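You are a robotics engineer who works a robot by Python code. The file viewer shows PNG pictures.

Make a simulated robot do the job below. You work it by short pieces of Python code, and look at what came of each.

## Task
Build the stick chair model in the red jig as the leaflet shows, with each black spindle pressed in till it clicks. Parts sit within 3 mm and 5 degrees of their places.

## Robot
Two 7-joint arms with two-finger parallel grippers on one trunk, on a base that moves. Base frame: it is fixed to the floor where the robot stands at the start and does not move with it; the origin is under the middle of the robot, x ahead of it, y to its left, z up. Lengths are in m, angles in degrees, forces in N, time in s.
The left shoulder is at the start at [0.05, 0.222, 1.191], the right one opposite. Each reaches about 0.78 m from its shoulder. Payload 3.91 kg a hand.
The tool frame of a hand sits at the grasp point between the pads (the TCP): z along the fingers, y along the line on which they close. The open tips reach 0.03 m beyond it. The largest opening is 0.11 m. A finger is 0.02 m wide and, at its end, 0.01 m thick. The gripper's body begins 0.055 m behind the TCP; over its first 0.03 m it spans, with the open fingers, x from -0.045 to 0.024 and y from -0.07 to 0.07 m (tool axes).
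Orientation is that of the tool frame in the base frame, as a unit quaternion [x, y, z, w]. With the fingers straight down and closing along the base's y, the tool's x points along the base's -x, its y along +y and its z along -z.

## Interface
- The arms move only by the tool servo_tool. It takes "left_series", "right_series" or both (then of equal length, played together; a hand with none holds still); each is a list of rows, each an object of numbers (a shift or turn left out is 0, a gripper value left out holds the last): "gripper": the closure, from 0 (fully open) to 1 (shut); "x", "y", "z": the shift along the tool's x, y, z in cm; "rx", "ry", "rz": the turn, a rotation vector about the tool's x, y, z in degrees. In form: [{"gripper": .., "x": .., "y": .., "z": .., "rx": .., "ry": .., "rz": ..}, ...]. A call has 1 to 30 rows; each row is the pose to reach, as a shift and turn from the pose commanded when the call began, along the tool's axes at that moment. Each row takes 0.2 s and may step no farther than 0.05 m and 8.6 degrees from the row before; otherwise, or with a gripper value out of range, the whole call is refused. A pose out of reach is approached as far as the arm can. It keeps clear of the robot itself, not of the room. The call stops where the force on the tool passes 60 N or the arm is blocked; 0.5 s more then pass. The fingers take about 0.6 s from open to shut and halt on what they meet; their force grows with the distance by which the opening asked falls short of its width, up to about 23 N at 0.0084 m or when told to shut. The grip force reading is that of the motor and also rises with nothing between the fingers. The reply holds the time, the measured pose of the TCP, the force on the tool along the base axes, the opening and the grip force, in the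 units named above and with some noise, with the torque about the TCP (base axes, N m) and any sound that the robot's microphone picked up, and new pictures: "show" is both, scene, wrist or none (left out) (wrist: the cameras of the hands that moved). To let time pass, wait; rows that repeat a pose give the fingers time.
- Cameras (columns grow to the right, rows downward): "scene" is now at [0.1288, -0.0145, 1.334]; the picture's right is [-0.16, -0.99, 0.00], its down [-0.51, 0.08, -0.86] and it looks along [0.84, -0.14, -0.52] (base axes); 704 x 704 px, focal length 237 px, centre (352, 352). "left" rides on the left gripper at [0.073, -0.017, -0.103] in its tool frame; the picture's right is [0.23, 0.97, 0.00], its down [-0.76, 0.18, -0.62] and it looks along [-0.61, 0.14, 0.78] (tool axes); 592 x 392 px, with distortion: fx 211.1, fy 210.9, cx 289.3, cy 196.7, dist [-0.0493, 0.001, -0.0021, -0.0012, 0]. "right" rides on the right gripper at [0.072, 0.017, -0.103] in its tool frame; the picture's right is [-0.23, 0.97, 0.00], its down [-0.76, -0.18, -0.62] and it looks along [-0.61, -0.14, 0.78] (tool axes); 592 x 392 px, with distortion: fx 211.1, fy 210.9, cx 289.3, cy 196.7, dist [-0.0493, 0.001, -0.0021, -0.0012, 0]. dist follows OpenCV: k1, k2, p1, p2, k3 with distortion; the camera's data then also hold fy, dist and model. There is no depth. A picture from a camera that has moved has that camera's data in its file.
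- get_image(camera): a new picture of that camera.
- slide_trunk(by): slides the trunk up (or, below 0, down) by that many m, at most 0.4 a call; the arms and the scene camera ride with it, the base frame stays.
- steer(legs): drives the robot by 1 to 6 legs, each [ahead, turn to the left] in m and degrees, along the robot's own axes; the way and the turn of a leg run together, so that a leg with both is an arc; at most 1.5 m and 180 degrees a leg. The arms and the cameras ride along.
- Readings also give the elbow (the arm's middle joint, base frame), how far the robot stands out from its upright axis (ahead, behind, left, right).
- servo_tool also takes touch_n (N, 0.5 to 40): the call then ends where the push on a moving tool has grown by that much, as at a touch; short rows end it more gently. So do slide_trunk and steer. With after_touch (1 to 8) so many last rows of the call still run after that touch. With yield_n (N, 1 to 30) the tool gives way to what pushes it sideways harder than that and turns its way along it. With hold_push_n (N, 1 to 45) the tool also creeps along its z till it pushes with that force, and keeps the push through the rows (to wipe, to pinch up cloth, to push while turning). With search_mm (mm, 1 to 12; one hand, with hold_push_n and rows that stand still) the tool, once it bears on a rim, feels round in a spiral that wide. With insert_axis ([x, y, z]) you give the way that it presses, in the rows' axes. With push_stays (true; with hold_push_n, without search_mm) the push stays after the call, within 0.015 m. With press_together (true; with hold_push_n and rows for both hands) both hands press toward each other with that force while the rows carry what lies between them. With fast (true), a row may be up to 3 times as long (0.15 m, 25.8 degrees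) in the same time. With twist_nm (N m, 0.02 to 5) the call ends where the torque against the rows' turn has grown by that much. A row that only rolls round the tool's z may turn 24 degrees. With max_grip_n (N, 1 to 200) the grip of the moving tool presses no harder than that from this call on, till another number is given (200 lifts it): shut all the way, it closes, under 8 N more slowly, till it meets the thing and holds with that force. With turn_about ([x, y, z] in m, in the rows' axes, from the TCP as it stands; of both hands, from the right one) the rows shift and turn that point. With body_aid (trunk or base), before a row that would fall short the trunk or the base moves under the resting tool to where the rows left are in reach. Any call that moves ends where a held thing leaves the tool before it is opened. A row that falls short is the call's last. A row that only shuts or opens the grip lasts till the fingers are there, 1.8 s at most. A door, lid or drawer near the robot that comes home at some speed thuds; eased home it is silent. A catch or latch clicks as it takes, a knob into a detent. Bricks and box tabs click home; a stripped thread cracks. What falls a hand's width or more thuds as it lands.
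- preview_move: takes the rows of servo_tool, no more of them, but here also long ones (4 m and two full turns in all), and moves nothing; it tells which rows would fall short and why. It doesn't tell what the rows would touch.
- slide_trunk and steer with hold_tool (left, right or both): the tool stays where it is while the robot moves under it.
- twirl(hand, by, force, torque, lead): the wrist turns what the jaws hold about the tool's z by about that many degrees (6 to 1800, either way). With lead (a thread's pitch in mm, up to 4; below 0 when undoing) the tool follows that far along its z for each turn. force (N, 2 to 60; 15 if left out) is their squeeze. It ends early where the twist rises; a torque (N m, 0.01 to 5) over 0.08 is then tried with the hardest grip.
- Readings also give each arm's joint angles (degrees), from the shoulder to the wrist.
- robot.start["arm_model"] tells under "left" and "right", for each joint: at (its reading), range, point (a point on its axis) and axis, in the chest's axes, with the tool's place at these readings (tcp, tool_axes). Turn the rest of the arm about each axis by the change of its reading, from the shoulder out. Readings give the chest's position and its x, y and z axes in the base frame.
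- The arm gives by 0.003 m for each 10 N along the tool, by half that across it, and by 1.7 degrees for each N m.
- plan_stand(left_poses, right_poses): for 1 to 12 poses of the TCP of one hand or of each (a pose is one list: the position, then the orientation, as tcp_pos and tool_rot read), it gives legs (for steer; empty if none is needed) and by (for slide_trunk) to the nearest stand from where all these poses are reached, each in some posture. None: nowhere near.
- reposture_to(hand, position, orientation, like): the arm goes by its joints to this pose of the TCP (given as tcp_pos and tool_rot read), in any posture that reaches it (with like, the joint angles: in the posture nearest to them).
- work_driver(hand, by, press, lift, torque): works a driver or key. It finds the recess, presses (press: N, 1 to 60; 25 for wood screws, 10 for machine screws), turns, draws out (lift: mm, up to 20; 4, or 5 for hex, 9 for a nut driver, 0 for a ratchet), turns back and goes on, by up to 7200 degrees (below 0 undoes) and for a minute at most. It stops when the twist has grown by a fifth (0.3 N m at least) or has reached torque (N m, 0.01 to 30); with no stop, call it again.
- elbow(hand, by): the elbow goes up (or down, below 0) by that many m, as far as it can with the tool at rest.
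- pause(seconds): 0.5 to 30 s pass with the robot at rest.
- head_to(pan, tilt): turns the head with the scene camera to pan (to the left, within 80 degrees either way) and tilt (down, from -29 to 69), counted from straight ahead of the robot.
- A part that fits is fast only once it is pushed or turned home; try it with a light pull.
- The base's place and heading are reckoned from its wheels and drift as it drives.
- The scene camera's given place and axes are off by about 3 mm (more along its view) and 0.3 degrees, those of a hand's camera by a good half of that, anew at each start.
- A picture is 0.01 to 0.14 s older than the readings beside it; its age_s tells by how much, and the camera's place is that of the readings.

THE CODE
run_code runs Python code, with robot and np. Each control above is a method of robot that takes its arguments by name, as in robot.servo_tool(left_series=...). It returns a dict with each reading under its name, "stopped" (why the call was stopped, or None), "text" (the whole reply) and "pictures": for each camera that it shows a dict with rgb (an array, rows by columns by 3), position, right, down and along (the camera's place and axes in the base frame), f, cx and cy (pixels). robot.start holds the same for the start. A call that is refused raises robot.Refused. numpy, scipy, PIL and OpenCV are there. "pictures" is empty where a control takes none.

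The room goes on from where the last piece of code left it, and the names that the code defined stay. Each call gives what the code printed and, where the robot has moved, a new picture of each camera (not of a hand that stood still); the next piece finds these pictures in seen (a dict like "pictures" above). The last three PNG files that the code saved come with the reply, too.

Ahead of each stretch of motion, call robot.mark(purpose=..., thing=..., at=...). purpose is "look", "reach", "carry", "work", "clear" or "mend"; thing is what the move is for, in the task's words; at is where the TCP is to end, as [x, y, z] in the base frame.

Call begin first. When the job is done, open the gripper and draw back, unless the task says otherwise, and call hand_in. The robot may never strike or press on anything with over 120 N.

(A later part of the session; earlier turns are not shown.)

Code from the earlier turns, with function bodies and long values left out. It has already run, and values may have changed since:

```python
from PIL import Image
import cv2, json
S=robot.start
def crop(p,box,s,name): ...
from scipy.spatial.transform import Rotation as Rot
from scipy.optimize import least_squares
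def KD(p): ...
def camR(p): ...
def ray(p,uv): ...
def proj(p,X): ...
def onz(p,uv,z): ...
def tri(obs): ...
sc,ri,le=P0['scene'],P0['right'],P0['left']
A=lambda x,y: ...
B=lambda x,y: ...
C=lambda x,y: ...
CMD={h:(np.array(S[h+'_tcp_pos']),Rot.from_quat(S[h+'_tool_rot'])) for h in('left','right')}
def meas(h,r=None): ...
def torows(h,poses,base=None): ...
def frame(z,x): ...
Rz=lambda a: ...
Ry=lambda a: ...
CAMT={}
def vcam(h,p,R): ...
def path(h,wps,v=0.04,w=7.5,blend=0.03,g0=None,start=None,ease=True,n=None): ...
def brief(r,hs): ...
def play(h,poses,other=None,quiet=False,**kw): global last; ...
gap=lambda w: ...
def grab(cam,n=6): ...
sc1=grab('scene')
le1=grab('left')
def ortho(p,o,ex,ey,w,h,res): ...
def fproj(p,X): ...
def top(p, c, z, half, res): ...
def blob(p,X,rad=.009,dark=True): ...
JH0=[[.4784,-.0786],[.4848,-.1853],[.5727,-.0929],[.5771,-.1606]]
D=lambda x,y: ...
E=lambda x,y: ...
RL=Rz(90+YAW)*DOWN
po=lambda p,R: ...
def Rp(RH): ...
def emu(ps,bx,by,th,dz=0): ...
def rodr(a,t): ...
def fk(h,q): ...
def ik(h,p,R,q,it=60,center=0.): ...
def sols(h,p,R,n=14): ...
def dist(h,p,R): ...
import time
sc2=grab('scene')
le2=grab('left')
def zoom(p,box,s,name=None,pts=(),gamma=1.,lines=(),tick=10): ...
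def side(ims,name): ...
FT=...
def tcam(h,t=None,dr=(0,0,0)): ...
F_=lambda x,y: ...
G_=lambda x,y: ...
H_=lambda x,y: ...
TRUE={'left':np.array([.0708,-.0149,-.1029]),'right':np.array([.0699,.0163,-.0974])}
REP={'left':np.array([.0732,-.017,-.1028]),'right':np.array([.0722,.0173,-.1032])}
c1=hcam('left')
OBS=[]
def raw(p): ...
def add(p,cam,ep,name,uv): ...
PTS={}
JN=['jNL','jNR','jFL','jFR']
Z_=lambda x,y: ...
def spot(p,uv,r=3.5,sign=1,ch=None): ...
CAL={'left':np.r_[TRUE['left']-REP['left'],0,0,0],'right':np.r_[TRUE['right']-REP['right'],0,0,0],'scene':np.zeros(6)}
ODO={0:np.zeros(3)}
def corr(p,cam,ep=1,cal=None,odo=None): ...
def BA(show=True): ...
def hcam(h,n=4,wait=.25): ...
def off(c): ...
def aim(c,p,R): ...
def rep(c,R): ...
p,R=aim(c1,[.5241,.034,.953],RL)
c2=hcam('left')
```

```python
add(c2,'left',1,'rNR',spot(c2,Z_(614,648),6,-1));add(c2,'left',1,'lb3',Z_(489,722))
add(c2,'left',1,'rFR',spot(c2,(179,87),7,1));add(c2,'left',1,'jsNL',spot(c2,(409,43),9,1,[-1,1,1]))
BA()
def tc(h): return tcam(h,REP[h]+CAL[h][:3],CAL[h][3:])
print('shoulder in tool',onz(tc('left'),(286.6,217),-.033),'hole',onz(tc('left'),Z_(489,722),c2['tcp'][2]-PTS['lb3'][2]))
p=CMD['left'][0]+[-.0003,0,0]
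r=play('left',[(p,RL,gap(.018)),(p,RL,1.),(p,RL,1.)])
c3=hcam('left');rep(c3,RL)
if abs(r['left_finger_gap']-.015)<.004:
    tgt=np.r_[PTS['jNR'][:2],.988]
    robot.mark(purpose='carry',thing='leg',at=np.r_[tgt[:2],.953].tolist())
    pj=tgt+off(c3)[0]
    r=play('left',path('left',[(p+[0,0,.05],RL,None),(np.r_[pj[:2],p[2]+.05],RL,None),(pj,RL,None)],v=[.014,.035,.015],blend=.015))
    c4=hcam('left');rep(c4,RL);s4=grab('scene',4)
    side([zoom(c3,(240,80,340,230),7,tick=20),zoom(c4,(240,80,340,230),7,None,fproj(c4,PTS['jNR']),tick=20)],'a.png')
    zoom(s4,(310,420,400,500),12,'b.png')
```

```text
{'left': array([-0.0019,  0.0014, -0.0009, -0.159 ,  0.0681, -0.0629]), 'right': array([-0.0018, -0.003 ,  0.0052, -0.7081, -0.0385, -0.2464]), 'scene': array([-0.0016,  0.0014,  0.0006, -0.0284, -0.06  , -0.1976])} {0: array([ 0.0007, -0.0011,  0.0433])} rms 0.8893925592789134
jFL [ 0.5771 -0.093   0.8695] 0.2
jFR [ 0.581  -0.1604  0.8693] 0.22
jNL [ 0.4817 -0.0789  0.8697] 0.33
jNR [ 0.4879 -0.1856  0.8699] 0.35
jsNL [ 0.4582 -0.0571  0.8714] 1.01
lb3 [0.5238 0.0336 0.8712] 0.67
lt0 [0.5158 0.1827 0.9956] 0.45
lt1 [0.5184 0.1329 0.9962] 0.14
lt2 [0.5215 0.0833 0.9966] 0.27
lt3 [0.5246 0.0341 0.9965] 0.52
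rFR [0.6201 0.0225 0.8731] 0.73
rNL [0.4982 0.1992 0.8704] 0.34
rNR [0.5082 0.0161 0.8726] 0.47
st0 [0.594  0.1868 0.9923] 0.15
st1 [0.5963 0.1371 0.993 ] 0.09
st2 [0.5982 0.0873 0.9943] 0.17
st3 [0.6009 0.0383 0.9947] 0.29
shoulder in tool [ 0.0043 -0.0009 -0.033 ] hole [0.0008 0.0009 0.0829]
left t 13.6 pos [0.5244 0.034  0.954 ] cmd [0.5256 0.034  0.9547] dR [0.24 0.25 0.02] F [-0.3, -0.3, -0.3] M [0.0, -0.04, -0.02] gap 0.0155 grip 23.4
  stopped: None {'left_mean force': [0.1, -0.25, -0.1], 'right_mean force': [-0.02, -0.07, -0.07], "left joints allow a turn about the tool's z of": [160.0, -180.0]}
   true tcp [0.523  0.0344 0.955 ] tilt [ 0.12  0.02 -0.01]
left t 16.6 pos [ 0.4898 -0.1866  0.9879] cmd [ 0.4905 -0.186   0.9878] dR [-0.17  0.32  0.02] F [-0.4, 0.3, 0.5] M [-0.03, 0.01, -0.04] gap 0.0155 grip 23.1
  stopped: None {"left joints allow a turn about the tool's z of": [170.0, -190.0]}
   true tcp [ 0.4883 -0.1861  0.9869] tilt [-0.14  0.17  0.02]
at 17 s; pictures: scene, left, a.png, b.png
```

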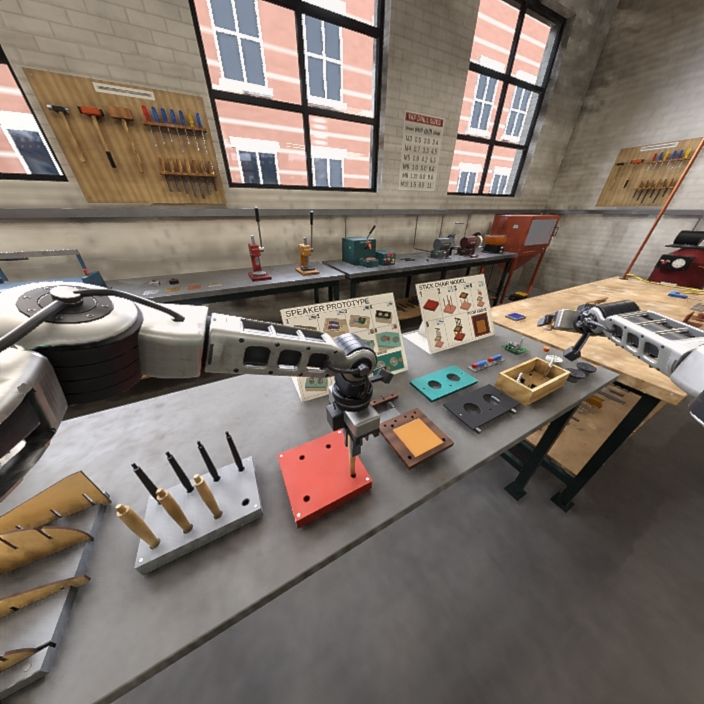

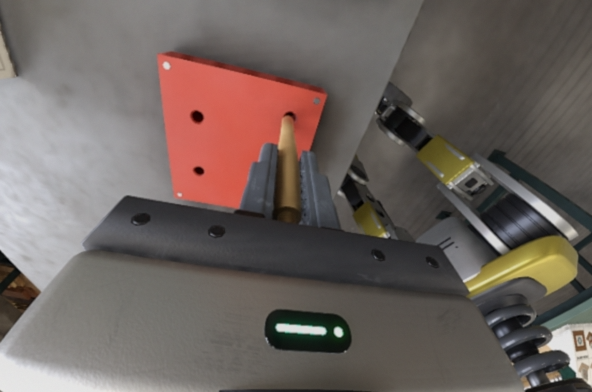

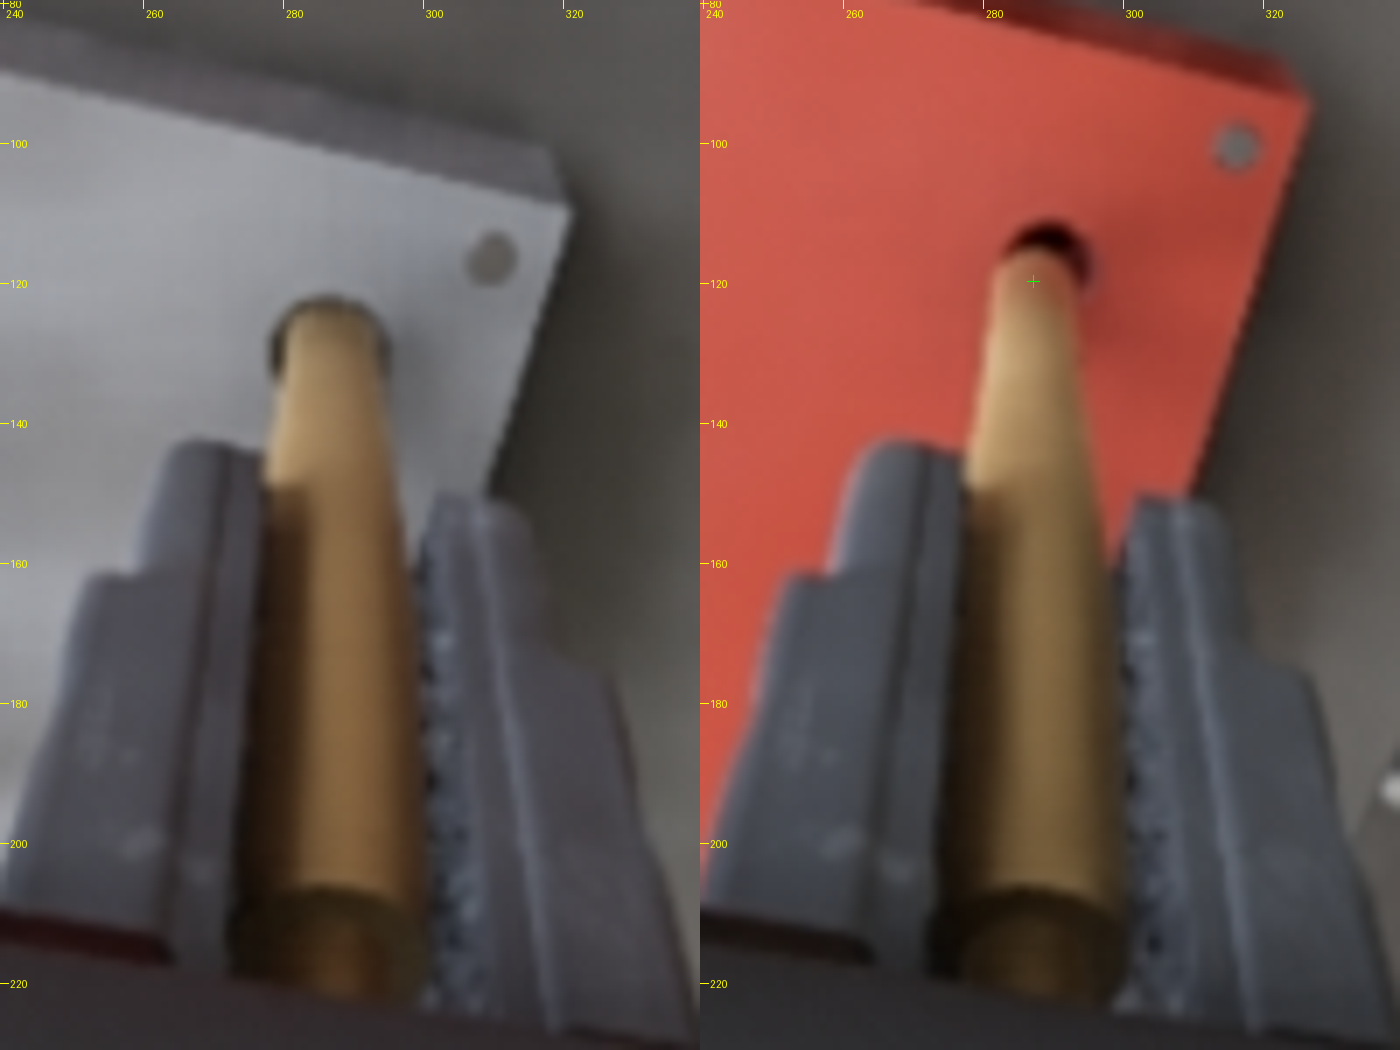

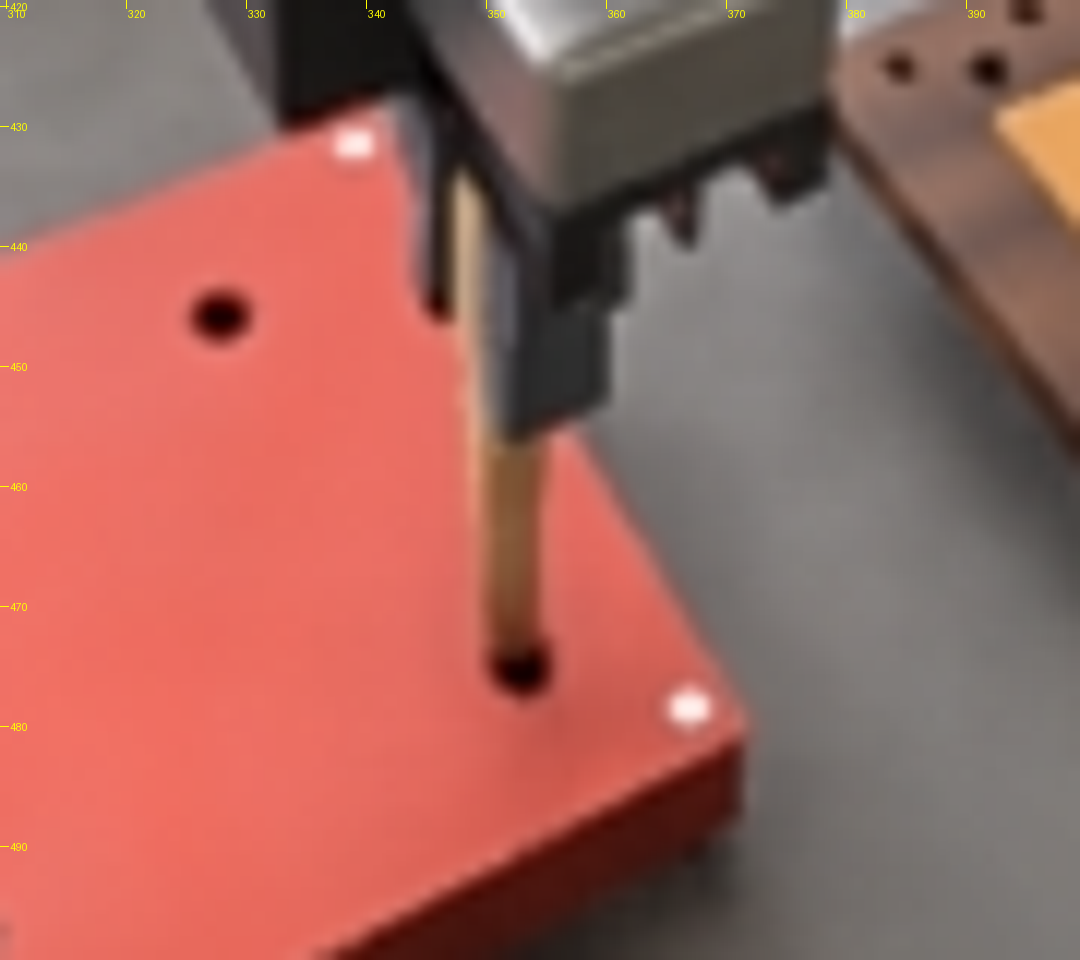

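```python
zj=.8697
uvs={'jFR':blob(c4,[.58,-.162,zj],.011)[0],'jFL':blob(c4,[.576,-.095,zj],.011)[0],'jsNR':spot(c4,(316.2,100.4),6,1,[-1,1,1]),'jsFR':spot(c4,(166,65),7,1,[-1,1,1]),'jsFL':spot(c4,(179,195),4,1,[-1,1,1]),'jNR':(289.2,117.8)}
for n,uv in uvs.items(): print(n,uv,onz(c4,uv,zj),PTS.get(n))
print(onz(c1:=corr(c1,'left'),spot(c1,Z_(906,213),6,1,[-1,1,1]),zj),onz(c3,spot(c3,(407,43),9,1,[-1,1,1]),zj))
s2=corr(sc2,'scene');l2=corr(le2,'left')
for n,a,b in[('jsNL',(298,518.5),G_(641,130)),('jsNR',(367,478.4),G_(358,168)),('jsFR',(339,431.5),G_(452,433)),('jsFL',(281.5,456),G_(690,409))]:
    print(n,onz(s2,spot(s2,a,3,1,[0,1,1]),zj),onz(l2,spot(l2,b,3.5,1,[-1,1,1]),zj))
s4c=corr(s4,'scene');print(s4['position']-sc2['position'],blob(s4c,PTS['jFL'],.011)[1],blob(s2,PTS['jFL'],.011)[1])
print('tip in tool from rack hole',onz(tc('left'),(286.6,130.2),c3['tcp'][2]-.872))
for n,uv,sg in[('rNR',(309.8,116.5),-1),('rFR',(178,87),1)]: print(n,onz(c3,spot(c3,uv,6.5,sg),.872),PTS[n])
Image.fromarray(top(c4,[.53,-.13],zj,.1,.0002)).save('a.png')
```

```text
jFR [196.8889 116.3179] [ 0.5786 -0.1631  0.8697] [ 0.581  -0.1604  0.8693]
jFL [198.5589 170.3584] [ 0.5748 -0.0963  0.8697] [ 0.5771 -0.093   0.8695]
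jsNR [316.171  100.5905] [ 0.4656 -0.2118  0.8697] None
jsFR [166.1236  65.1902] [ 0.6079 -0.2034  0.8697] None
jsFL [179.2006 194.1534] [ 0.599  -0.0509  0.8697] None
jNR (289.2, 117.8) [ 0.4864 -0.188   0.8697] [ 0.4879 -0.1856  0.8699]
[ 0.4581 -0.0572  0.8697] [ 0.4571 -0.057   0.8697]
jsNL [ 0.459  -0.057   0.8697] [ 0.4582 -0.0578  0.8697]
jsNR [ 0.4683 -0.2105  0.8697] [ 0.4674 -0.2113  0.8697]
jsFR [ 0.6108 -0.2014  0.8697] [ 0.6107 -0.2036  0.8697]
jsFL [ 0.602  -0.0488  0.8697] [ 0.6018 -0.0495  0.8697]
[ 0.0005 -0.0003  0.0002] [ 0.5774 -0.093   0.8695] [ 0.5774 -0.0928  0.8695]
tip in tool from rack hole [ 0.0009 -0.0008  0.083 ]
rNR [0.5076 0.0164 0.872 ] [0.5082 0.0161 0.8726]
rFR [0.6204 0.0231 0.872 ] [0.6201 0.0225 0.8731]
at 17 s; pictures: a.png
```

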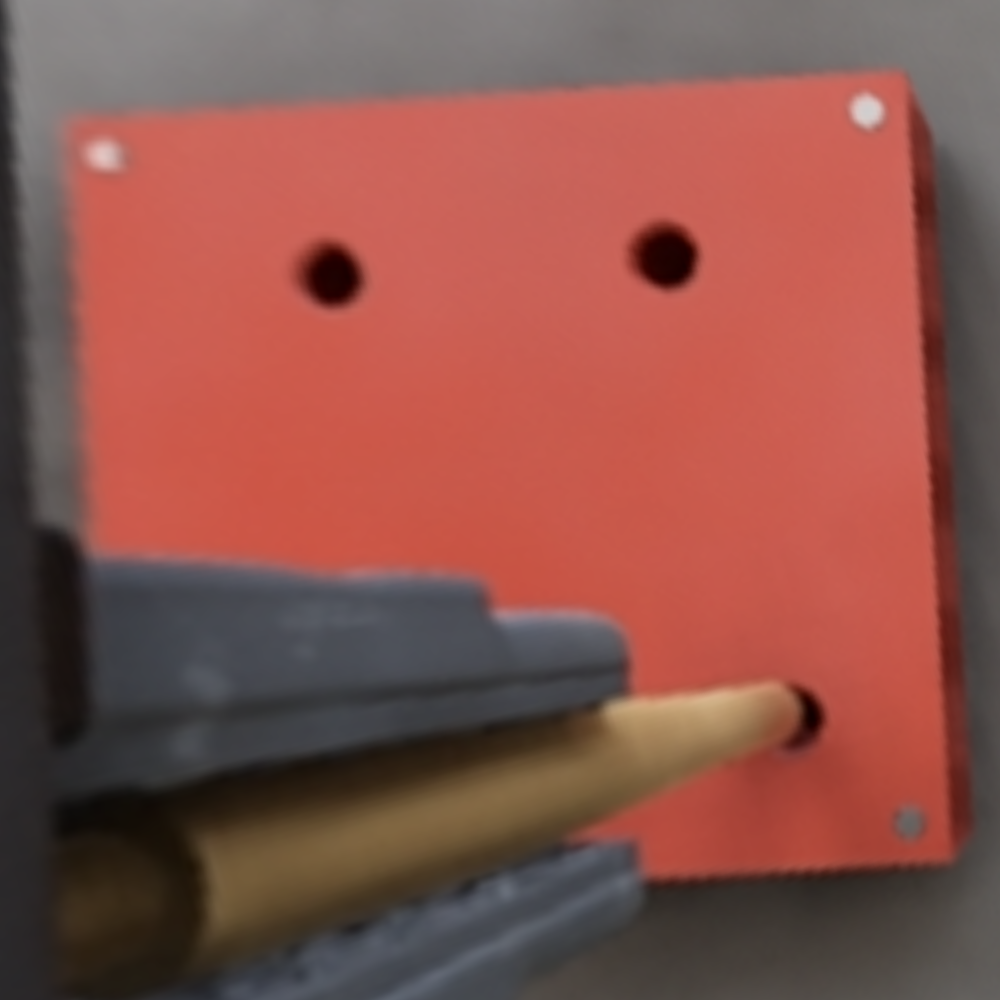

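```python
def insert(h,dxy,depth,touch=6,pre=.004,step=.005,R=None,**kw):
    p0,R0=CMD[h];R=R or R0
    p1=p0+[dxy[0],dxy[1],0]
    ps=[(p1-[0,0,pre/2],R,None),(p1-[0,0,pre],R,None)]
    n=int(np.ceil((depth-pre)/step))
    ps+=[(p1-[0,0,pre+(depth-pre)*(i+1)/n],R,None) for i in range(n)]
    r=play(h,ps,touch_n=touch,**kw);return r
r=insert('left',(-.0027,-.0008),.040)
print(r['text'][:300])
c5=hcam('left');rep(c5,RL);s5=grab('scene',3)
side([zoom(c5,(240,80,340,230),7,tick=20),zoom(s5,(320,420,390,500),10)],'a.png')
```

```text
left t 19.3 pos [ 0.4879 -0.187   0.9534] cmd [ 0.4879 -0.187   0.9534] dR [0. 0. 0.] F [-0.3, 0.1, 1.4] M [-0.01, -0.03, -0.01] gap 0.0154 grip 23.1
  stopped: stopped in row 10 (left hand): the force on the tool changed by as much as was asked; the commanded pose now lies on the row's line, as far along as the tool got {"left joints allow a turn about the tool's z of": [170.0, -180.0], 'stopped in row 10 (left hand)': "the force on the tool changed by as much as was asked; the commanded pose now lies on the row's line, as far along as the tool got"}
time_s: 19.3
left_tcp_pos: [0.4879, -0.187, 0.9534]
left_tool_rot: [0.727, -0.686, -0.001, 0.003]
left_ft_force: [-0.3, 0.1, 1.4]
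left_moment: [-0.01, -0.03, -0.01]
left_finger_gap: 0.0154
left_grip_force: 23.1
left_joint angles: [96.6, -3.4, -116.2, 76.2, -75.9, 66.1, 3.3]
left_elbow: [0.4714, 0.07
   true tcp [ 0.486  -0.1869  0.9538] tilt [-0.15  0.25  0.05]
at 19 s; pictures: scene, left, a.png
```

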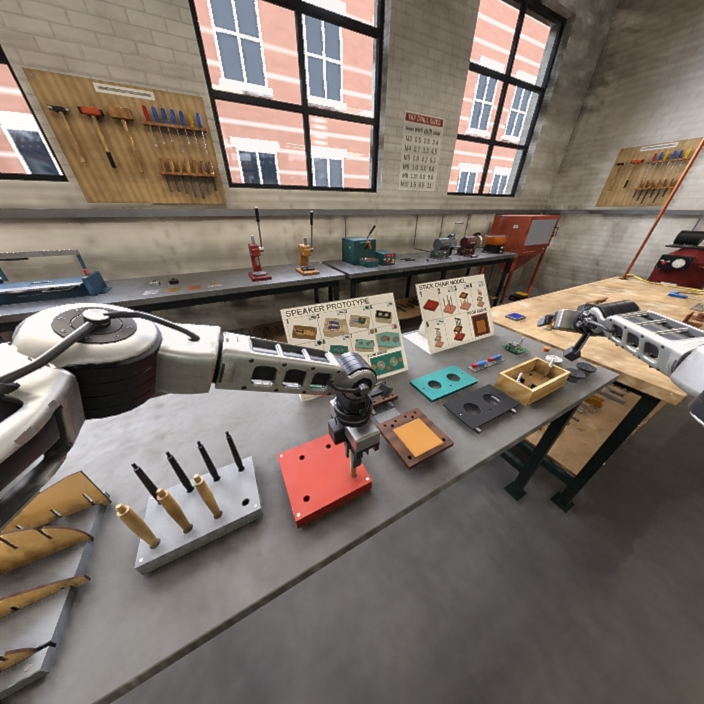

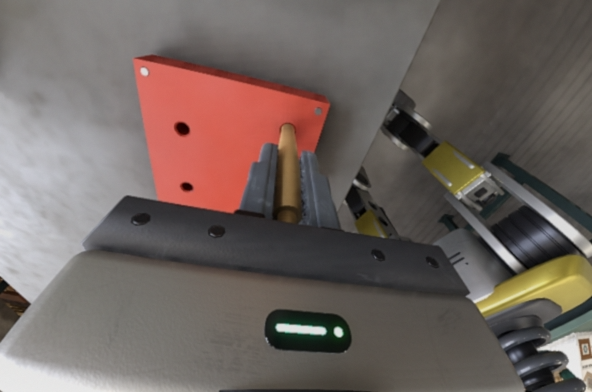

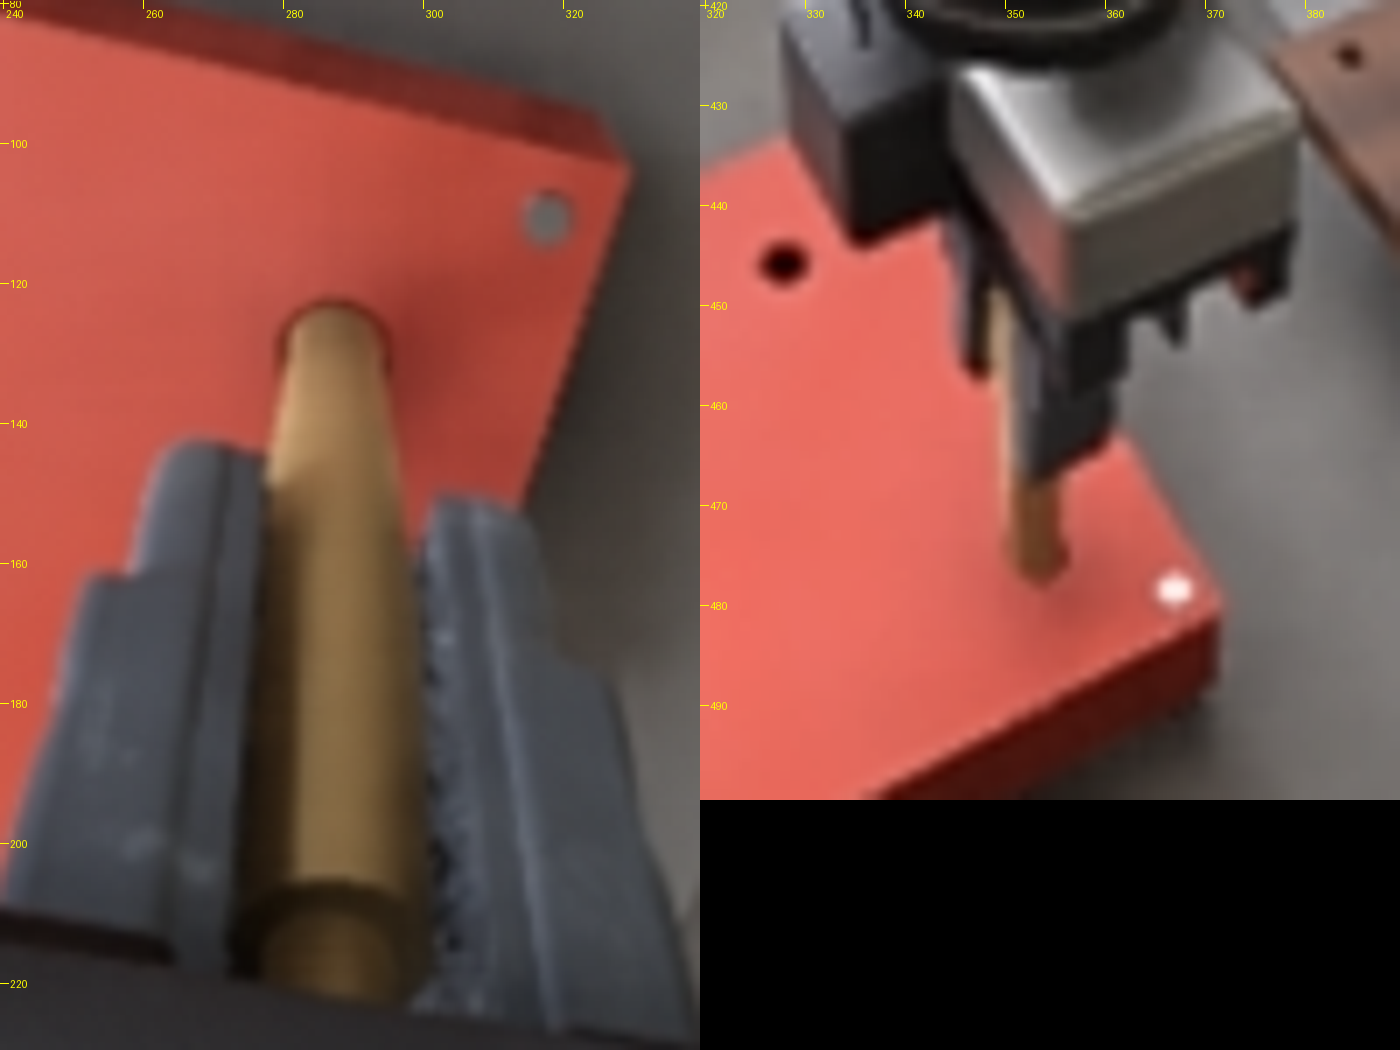

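```python
JS={'NL':(-.0716,.0768),'NR':(-.0716,-.0768),'FL':(.0716,.0768),'FR':(.0716,-.0768)}
JHo={'NL':(-.050,.0535),'NR':(-.050,-.0535),'FL':(.0445,.0337),'FR':(.0445,-.0337)}
JIG=np.array([.5348,-.130,.8697,3.33])
def J2W(xy,J=None,z=0):
    J=JIG if J is None else J;return Rz(J[3]).apply([xy[0],xy[1],z])+J[:3]
def jigfit(c,names):
    uv=[]
    for n in names:
        X=J2W(JS[n]);im=top(c,X,X[2],.007,.0001).astype(float)
        g=im[...,1]/(im[...,0]+1)
        v,u=np.mgrid[-40:41,-40:41];rr=np.hypot(u,v);k=(rr<27)/np.sum(rr<27)-((rr>33)&(rr<40))/np.sum((rr>33)&(rr<40))
        im=top(c,X,X[2],.0085,.0001).astype(float);g=(im[...,1]/(im[...,0]+1)).astype(np.float32)
        sc_=cv2.matchTemplate(g,k.astype(np.float32),cv2.TM_CCORR);iv,iu=np.unravel_index(sc_.argmax(),sc_.shape)
        uv.append(fproj(c,X+[.0085-(iv+40)*.0001,.0085-(iu+40)*.0001,0])[0])
    s=least_squares(lambda J:np.r_[(fproj(c,np.array([J2W(JS[n],J) for n in names]))-uv).ravel()/.25,(J-JIG)/[.004,.004,.0012,.3]],JIG,x_scale=[.001,.001,.001,.1])
    print('   jig',s.x,'res px',(s.fun[:-4]*.25).round(2));return s.x
for c in(c4,c5): print(J2W(JHo['NR'],jigfit(c,['NR','FR','FL'])),c['tcp']+c['R'].apply([.0009,-.0008,.085]))
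LEG=np.array([[.5155,.1826],[.5183,.133],[.5211,.0834],[.5238,.0337]])
OFFR=np.array([.0021,0,0])
def fetch(i,hole):
    global c3,c4,s4
    p=CMD['left'][0];q=np.r_[LEG[i],.9547]+OFFR
    robot.mark(purpose='clear',thing='leg',at=[p[0],p[1],1.05])
    play('left',[(p,RL,gap(.032)),(p+[0,0,.004],RL,gap(.032))]+path('left',[(np.r_[p[:2],1.065],RL,None),(np.r_[q[:2],1.065],RL,None),(q,RL,None)],v=[.028,.042,.025],blend=.022,start=(p+[0,0,.004],RL)))
    return q
def carry(q,hole,o):
    global c3,c4,s4
    r=play('left',[(q,RL,gap(.018)),(q,RL,1.),(q,RL,1.)])
    c3=hcam('left',3,.1);rep(c3,RL)
    assert abs(r['left_finger_gap']-.0155)<.002
    t=J2W(JHo[hole]);robot.mark(purpose='carry',thing='leg',at=[t[0],t[1],.953])
    pj=np.r_[t[:2]+o,.988]
    play('left',path('left',[(q+[0,0,.05],RL,None),(np.r_[pj[:2],q[2]+.05],RL,None),(pj,RL,None)],v=[.014,.038,.015],blend=.015))
    c4=hcam('left');rep(c4,RL);s4=grab('scene',4)
def showleg(hole,screws):
    J=jigfit(c4,screws);H=J2W(JHo[hole],J);print('hole',H)
    side([zoom(c3,(262,100,312,160),14),zoom(c4,(262,100,312,160),14,None,fproj(c4,H))],'a.png')
    u,v=fproj(corr(s4,'scene'),H)[0].astype(int);zoom(s4,(u-30,v-35,u+30,v+15),14,'b.png')
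    return H
robot.mark(purpose='reach',thing='leg',at=np.r_[LEG[2],.954].tolist())
def fetch(i):
    p=CMD['left'][0];q=np.r_[LEG[i],.9547]+OFFR
    robot.mark(purpose='clear',thing='leg',at=p.tolist())
    play('left',[(p,CMD['left'][1],gap(.032))],quiet=True)
    robot.mark(purpose='reach',thing='leg',at=q.tolist())
    r=play('left',path('left',[(np.r_[p[:2],1.065],RL,None),(np.r_[q[:2],1.065],RL,None),(q,RL,None)],v=[.028,.042,.025],blend=.022))
    assert not r['stopped']
    return q
c4a=c4
q=fetch(2);carry(q,'FR',np.array([-.0003,-.001]));H=showleg('FR',['FR','FL','NR'])
```

```text
jig [ 0.5323 -0.1307  0.8685  3.3369] res px [-0.04  0.02  0.02 -0.11  0.    0.17]
[ 0.4855 -0.187   0.8685] [ 0.4889 -0.1871  0.9019]
   jig [ 0.5333 -0.1306  0.8702  2.598 ] res px [-0.36  1.33 -1.09 -1.04  2.1  -0.39]
[ 0.4858 -0.1863  0.8702] [ 0.4865 -0.188   0.8688]
left t 23.2 pos [0.523  0.0829 0.9554] cmd [0.5232 0.0834 0.9547] dR [0.24 0.09 0.02] F [0.0, -0.3, 0.4] M [0.02, 0.03, 0.0] gap 0.0322 grip 0.0
  stopped: None {"left joints allow a turn about the tool's z of": [160.0, -180.0]}
left t 24.1 pos [0.5231 0.0829 0.9553] cmd [0.5232 0.0834 0.9547] dR [0.24 0.09 0.02] F [0.3, -0.4, -0.4] M [0.0, 0.02, 0.02] gap 0.0154 grip 22.7
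  stopped: None {'left_mean force': [-0.17, 0.08, -0.11], 'right_mean force': [0.04, 0.06, -0.27], "left joints allow a turn about the tool's z of": [160.0, -180.0]}
   true tcp [0.5213 0.0848 0.9532] tilt [ 0.31 -0.17  0.06]
left t 27.1 pos [ 0.5799 -0.1635  0.9878] cmd [ 0.5809 -0.1621  0.988 ] dR [0.24 0.09 0.02] F [-0.1, 0.1, -0.6] M [0.01, 0.03, 0.0] gap 0.0154 grip 23.1
  stopped: None {"left joints allow a turn about the tool's z of": [150.0, -200.0]}
   true tcp [ 0.5796 -0.1631  0.988 ] tilt [ 0.29 -0.09 -0.  ]
   jig [ 0.5357 -0.1305  0.8683  2.4758] res px [-0.28 -1.63  1.61  1.41 -0.97  0.77]
hole [ 0.5816 -0.1622  0.8683]
at 27 s; pictures: scene, left, a.png, b.png
```

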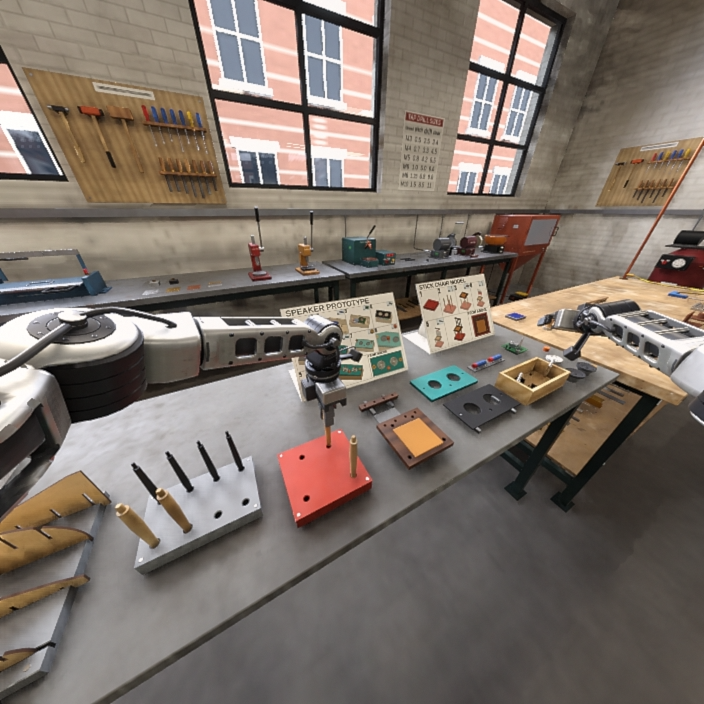

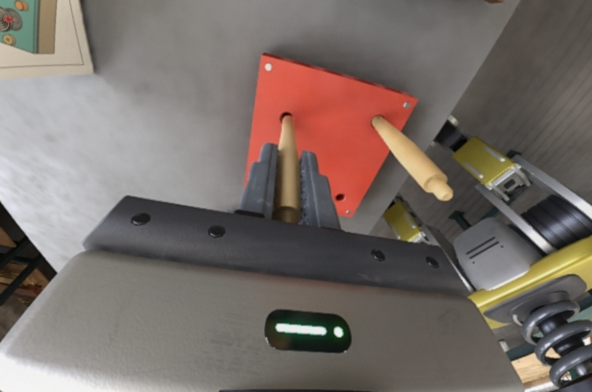

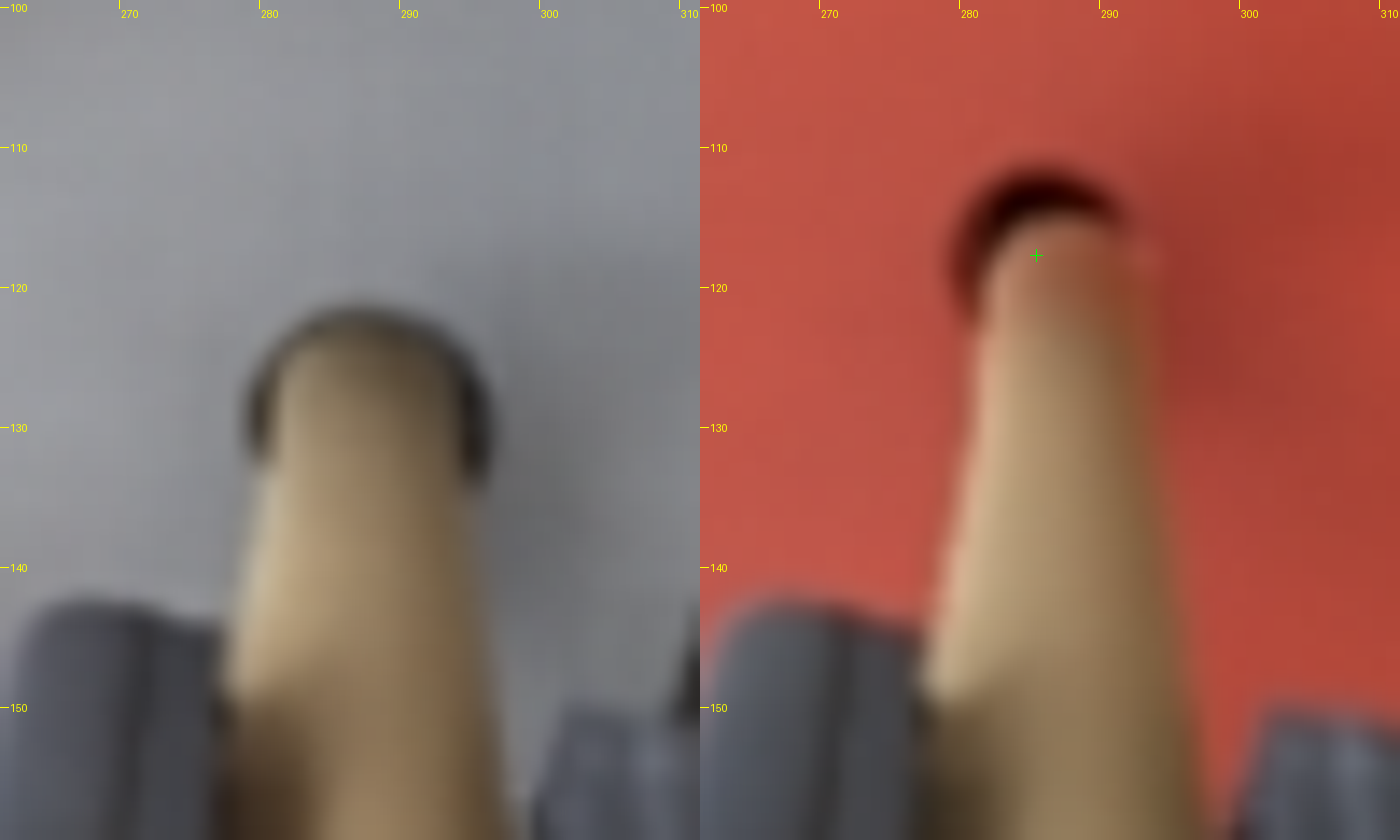

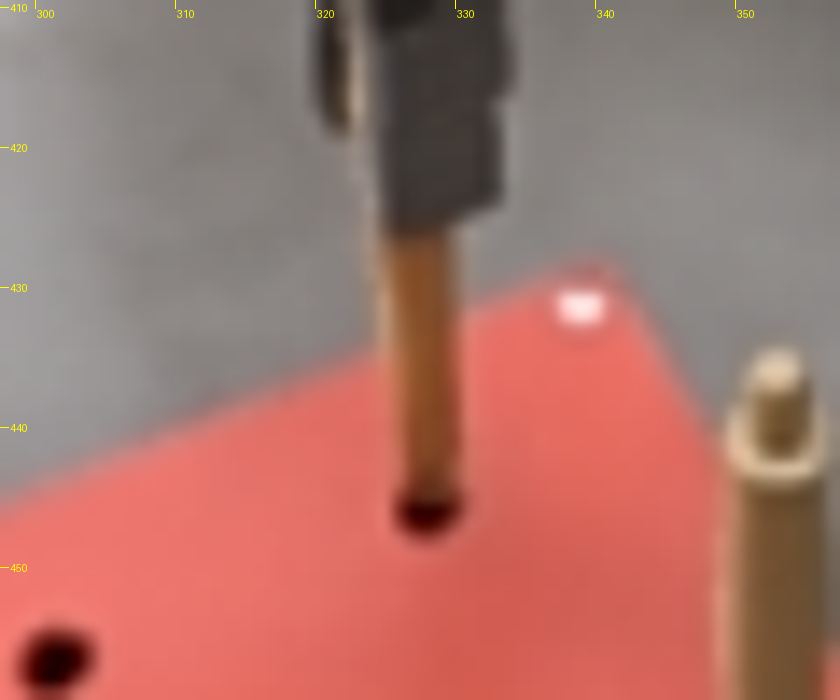

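```python
def legcorr(hole,screws,uvrack):
    J=jigfit(c4,screws);H=J2W(JHo[hole],J)
    t=onz(tc('left'),uvrack,c3['tcp'][2]-.8715);T=c4['tcp']+c4['R'].apply([t[0],t[1],.105])
    print('tip in tool',t,'hole',H,'tip',T,'d',(H-T)[:2]);return (H-T)[:2]
d=legcorr('FR',['FR','NR','NL'],(287.8,130.3))
assert np.abs(d).max()<.003
r=insert('left',d,.040)
if CMD['left'][0][2]<.958:
    q=fetch(1);carry(q,'FL',np.array([.001,0]));H=showleg('FL',['FR','NR','NL'])
```

```text
jig [ 0.5342 -0.1304  0.8679  3.249 ] res px [ 0.06 -0.21 -0.32 -0.02  0.35  0.44]
tip in tool [0.0015 0.0002 0.0817] hole [ 0.5805 -0.1615  0.8679] tip [ 0.5796 -0.1641  0.883 ] d [0.0009 0.0025]
left t 29.8 pos [ 0.5813 -0.1602  0.9551] cmd [ 0.5813 -0.1602  0.9551] dR [0. 0. 0.] F [0.4, -0.1, 0.8] M [-0.03, 0.01, -0.01] gap 0.0154 grip 22.7
  stopped: stopped in row 10 (left hand): the force on the tool changed by as much as was asked; the commanded pose now lies on the row's line, as far along as the tool got {"left joints allow a turn about the tool's z of": [150.0, -190.0], 'stopped in row 10 (left hand)': "the force on the tool changed by as much as was asked; the commanded pose now lies on the row's line, as far along as the tool got"}
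left t 34.1 pos [0.52   0.1342 0.954 ] cmd [0.5204 0.133  0.9547] dR [0.16 0.   0.1 ] F [0.7, 0.1, -0.3] M [0.01, 0.03, 0.01] gap 0.0325 grip 0.0
  stopped: None {"left joints allow a turn about the tool's z of": [150.0, -180.0]}
left t 35.0 pos [0.52   0.1341 0.954 ] cmd [0.5204 0.133  0.9547] dR [-0.  -0.   0.1] F [-1.0, -0.6, 0.2] M [0.04, -0.03, 0.0] gap 0.0154 grip 23.0
  stopped: None {'left_mean force': [-0.01, -0.06, 0.17], 'right_mean force': [0.13, -0.14, 0.19], "left joints allow a turn about the tool's z of": [150.0, -180.0]}
   true tcp [0.5191 0.1334 0.9535] tilt [ 0.01 -0.22  0.09]
left t 37.7 pos [ 0.5778 -0.0929  0.9893] cmd [ 0.5783 -0.0938  0.988 ] dR [0.16 0.   0.1 ] F [-0.5, -0.4, -0.9] M [0.02, -0.04, 0.0] gap 0.0154 grip 23.5
  stopped: None {"left joints allow a turn about the tool's z of": [160.0, -200.0]}
   true tcp [ 0.5776 -0.0925  0.9876] tilt [ 0.07 -0.24 -0.02]
   jig [ 0.5363 -0.1276  0.873   4.8272] res px [ 1.34 -0.52 -1.99 -1.    0.61  2.25]
hole [ 0.5778 -0.0902  0.873 ]
at 38 s; pictures: scene, left, a.png, b.png
```

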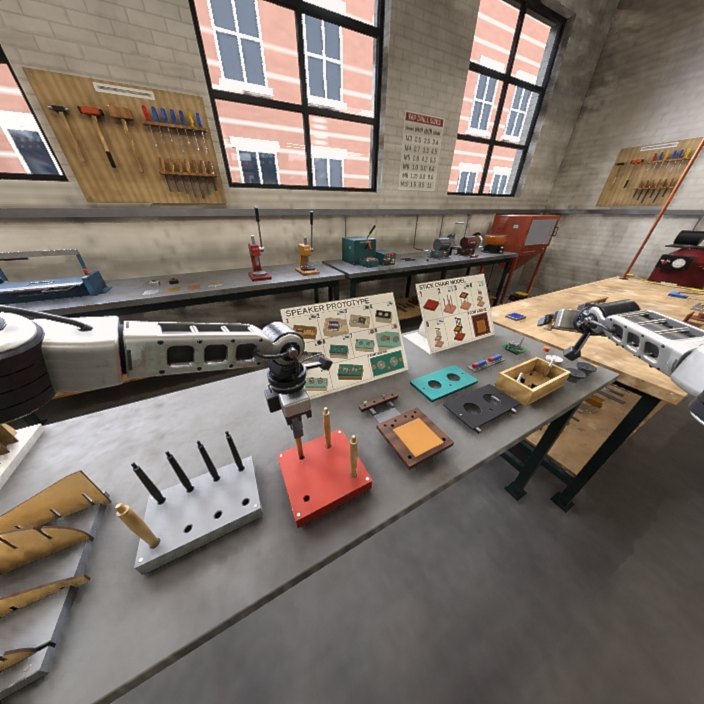

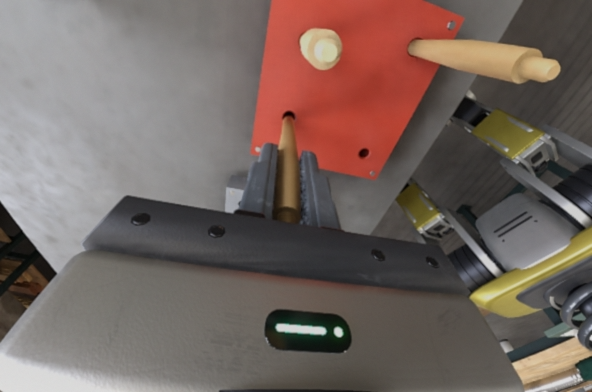

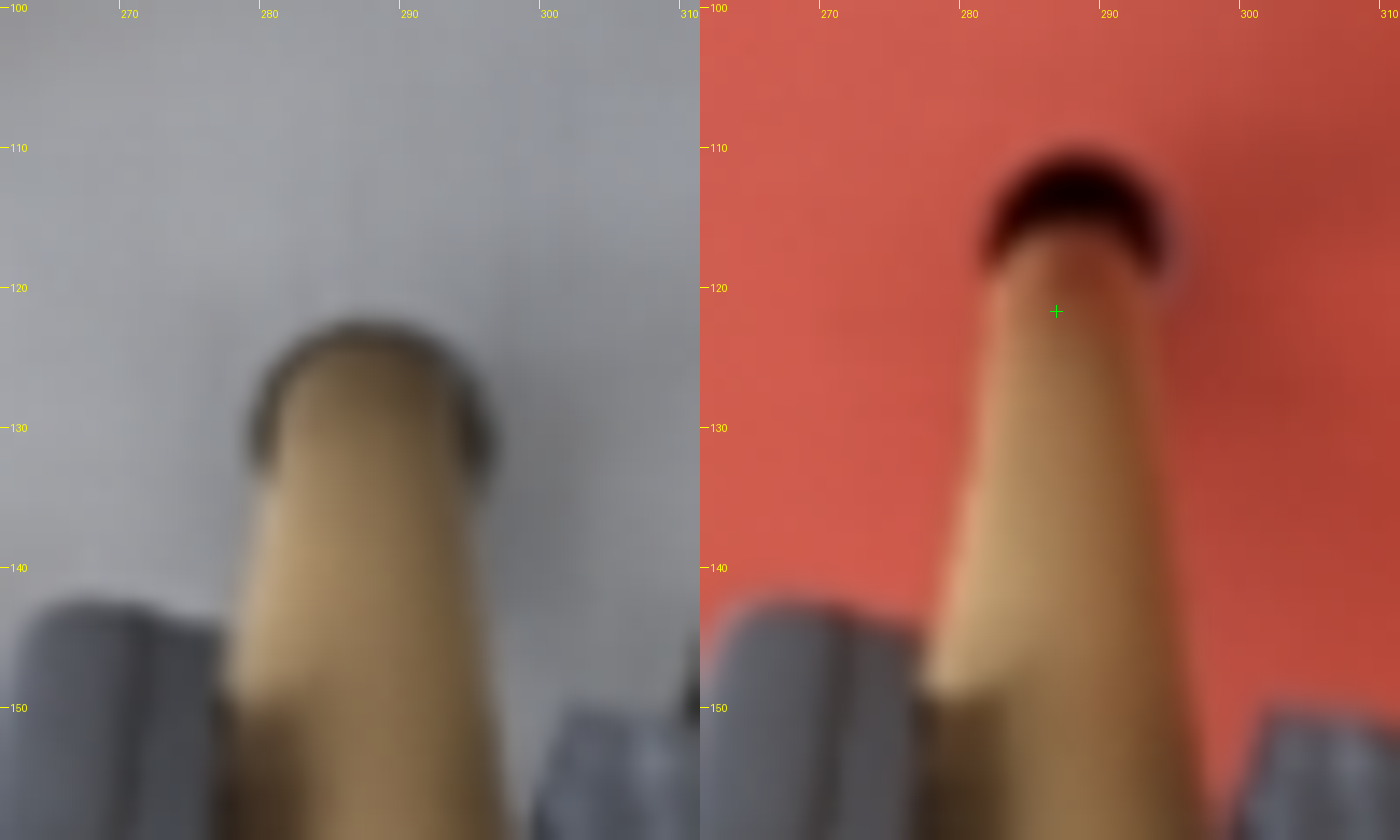

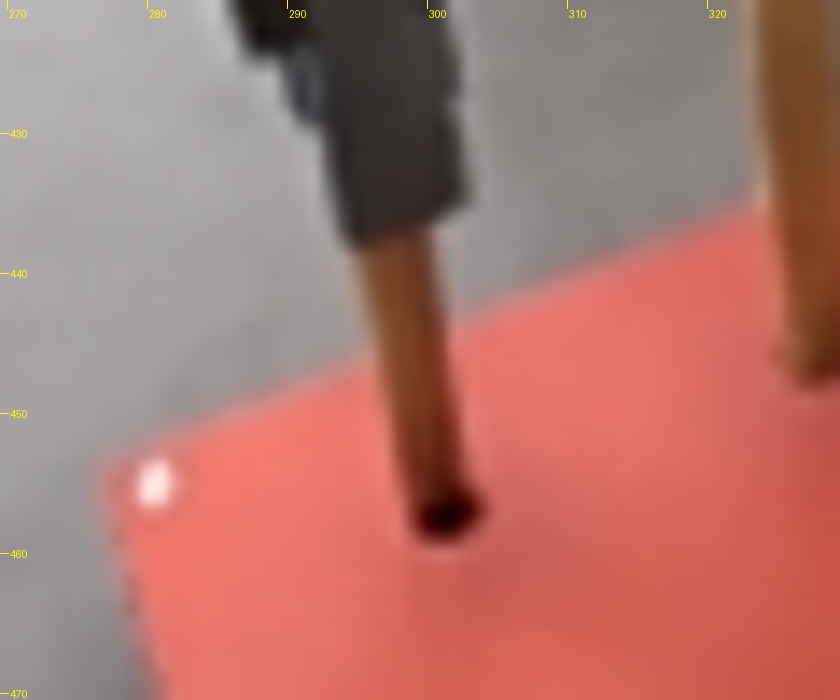

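```python
print(onz(c4,(288.7,117.3),.8695))
d=legcorr('FL',['FL','NR','NL'],(288,131))
assert np.abs(d).max()<.0035
cFL=c4
r=insert('left',d,.040)
if CMD['left'][0][2]<.958:
    OFFR=np.array([.0012,0,0])
    q=fetch(0);carry(q,'NL',np.array([.0005,-.0005]));H=showleg('NL',['FL','NL'])
```

```text
[ 0.5771 -0.094   0.8695]
   jig [ 0.5344 -0.1303  0.8692  3.1838] res px [ 0.18  0.   -0.   -0.13 -0.19  0.2 ]
tip in tool [0.0008 0.0006 0.082 ] hole [ 0.577  -0.0942  0.8692] tip [ 0.5775 -0.0932  0.8826] d [-0.0006 -0.001 ]
left t 40.4 pos [ 0.578  -0.0946  0.953 ] cmd [ 0.578  -0.0946  0.953 ] dR [0. 0. 0.] F [0.4, 0.3, 1.1] M [-0.02, 0.0, -0.01] gap 0.0154 grip 22.4
  stopped: stopped in row 10 (left hand): the force on the tool changed by as much as was asked; the commanded pose now lies on the row's line, as far along as the tool got {"left joints allow a turn about the tool's z of": [160.0, -190.0], 'stopped in row 10 (left hand)': "the force on the tool changed by as much as was asked; the commanded pose now lies on the row's line, as far along as the tool got"}
left t 44.8 pos [0.5174 0.1831 0.9573] cmd [0.5167 0.1826 0.9547] dR [0.16 0.   0.1 ] F [0.7, -0.1, 0.3] M [0.01, -0.02, 0.02] gap 0.0326 grip 0.0
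  stopped: None {"left joints allow a turn about the tool's z of": [150.0, -190.0]}
left t 45.7 pos [0.5174 0.1833 0.9573] cmd [0.5167 0.1826 0.9547] dR [-0.  -0.   0.1] F [0.2, -0.1, -0.4] M [-0.01, -0.03, -0.02] gap 0.0152 grip 22.8
  stopped: None {'left_mean force': [0.08, 0.2, 0.09], 'right_mean force': [0.11, -0.11, 0.3], "left joints allow a turn about the tool's z of": [150.0, -190.0]}
   true tcp [0.5167 0.184  0.955 ] tilt [ 0.03 -0.19  0.03]
left t 48.7 pos [ 0.4816 -0.079   0.9898] cmd [ 0.4823 -0.08    0.988 ] dR [-0.  -0.   0.1] F [-0.5, -0.5, -0.3] M [-0.05, 0.01, 0.03] gap 0.0152 grip 23.0
  stopped: None {"left joints allow a turn about the tool's z of": [180.0, -180.0]}
   true tcp [ 0.481  -0.0791  0.988 ] tilt [-0.02 -0.16  0.03]
   jig [ 0.5335 -0.1307  0.8688  3.3187] res px [-0.06  0.01  0.06  0.01]
hole [ 0.4805 -0.0801  0.8688]
at 49 s; pictures: scene, left, a.png, b.png
```

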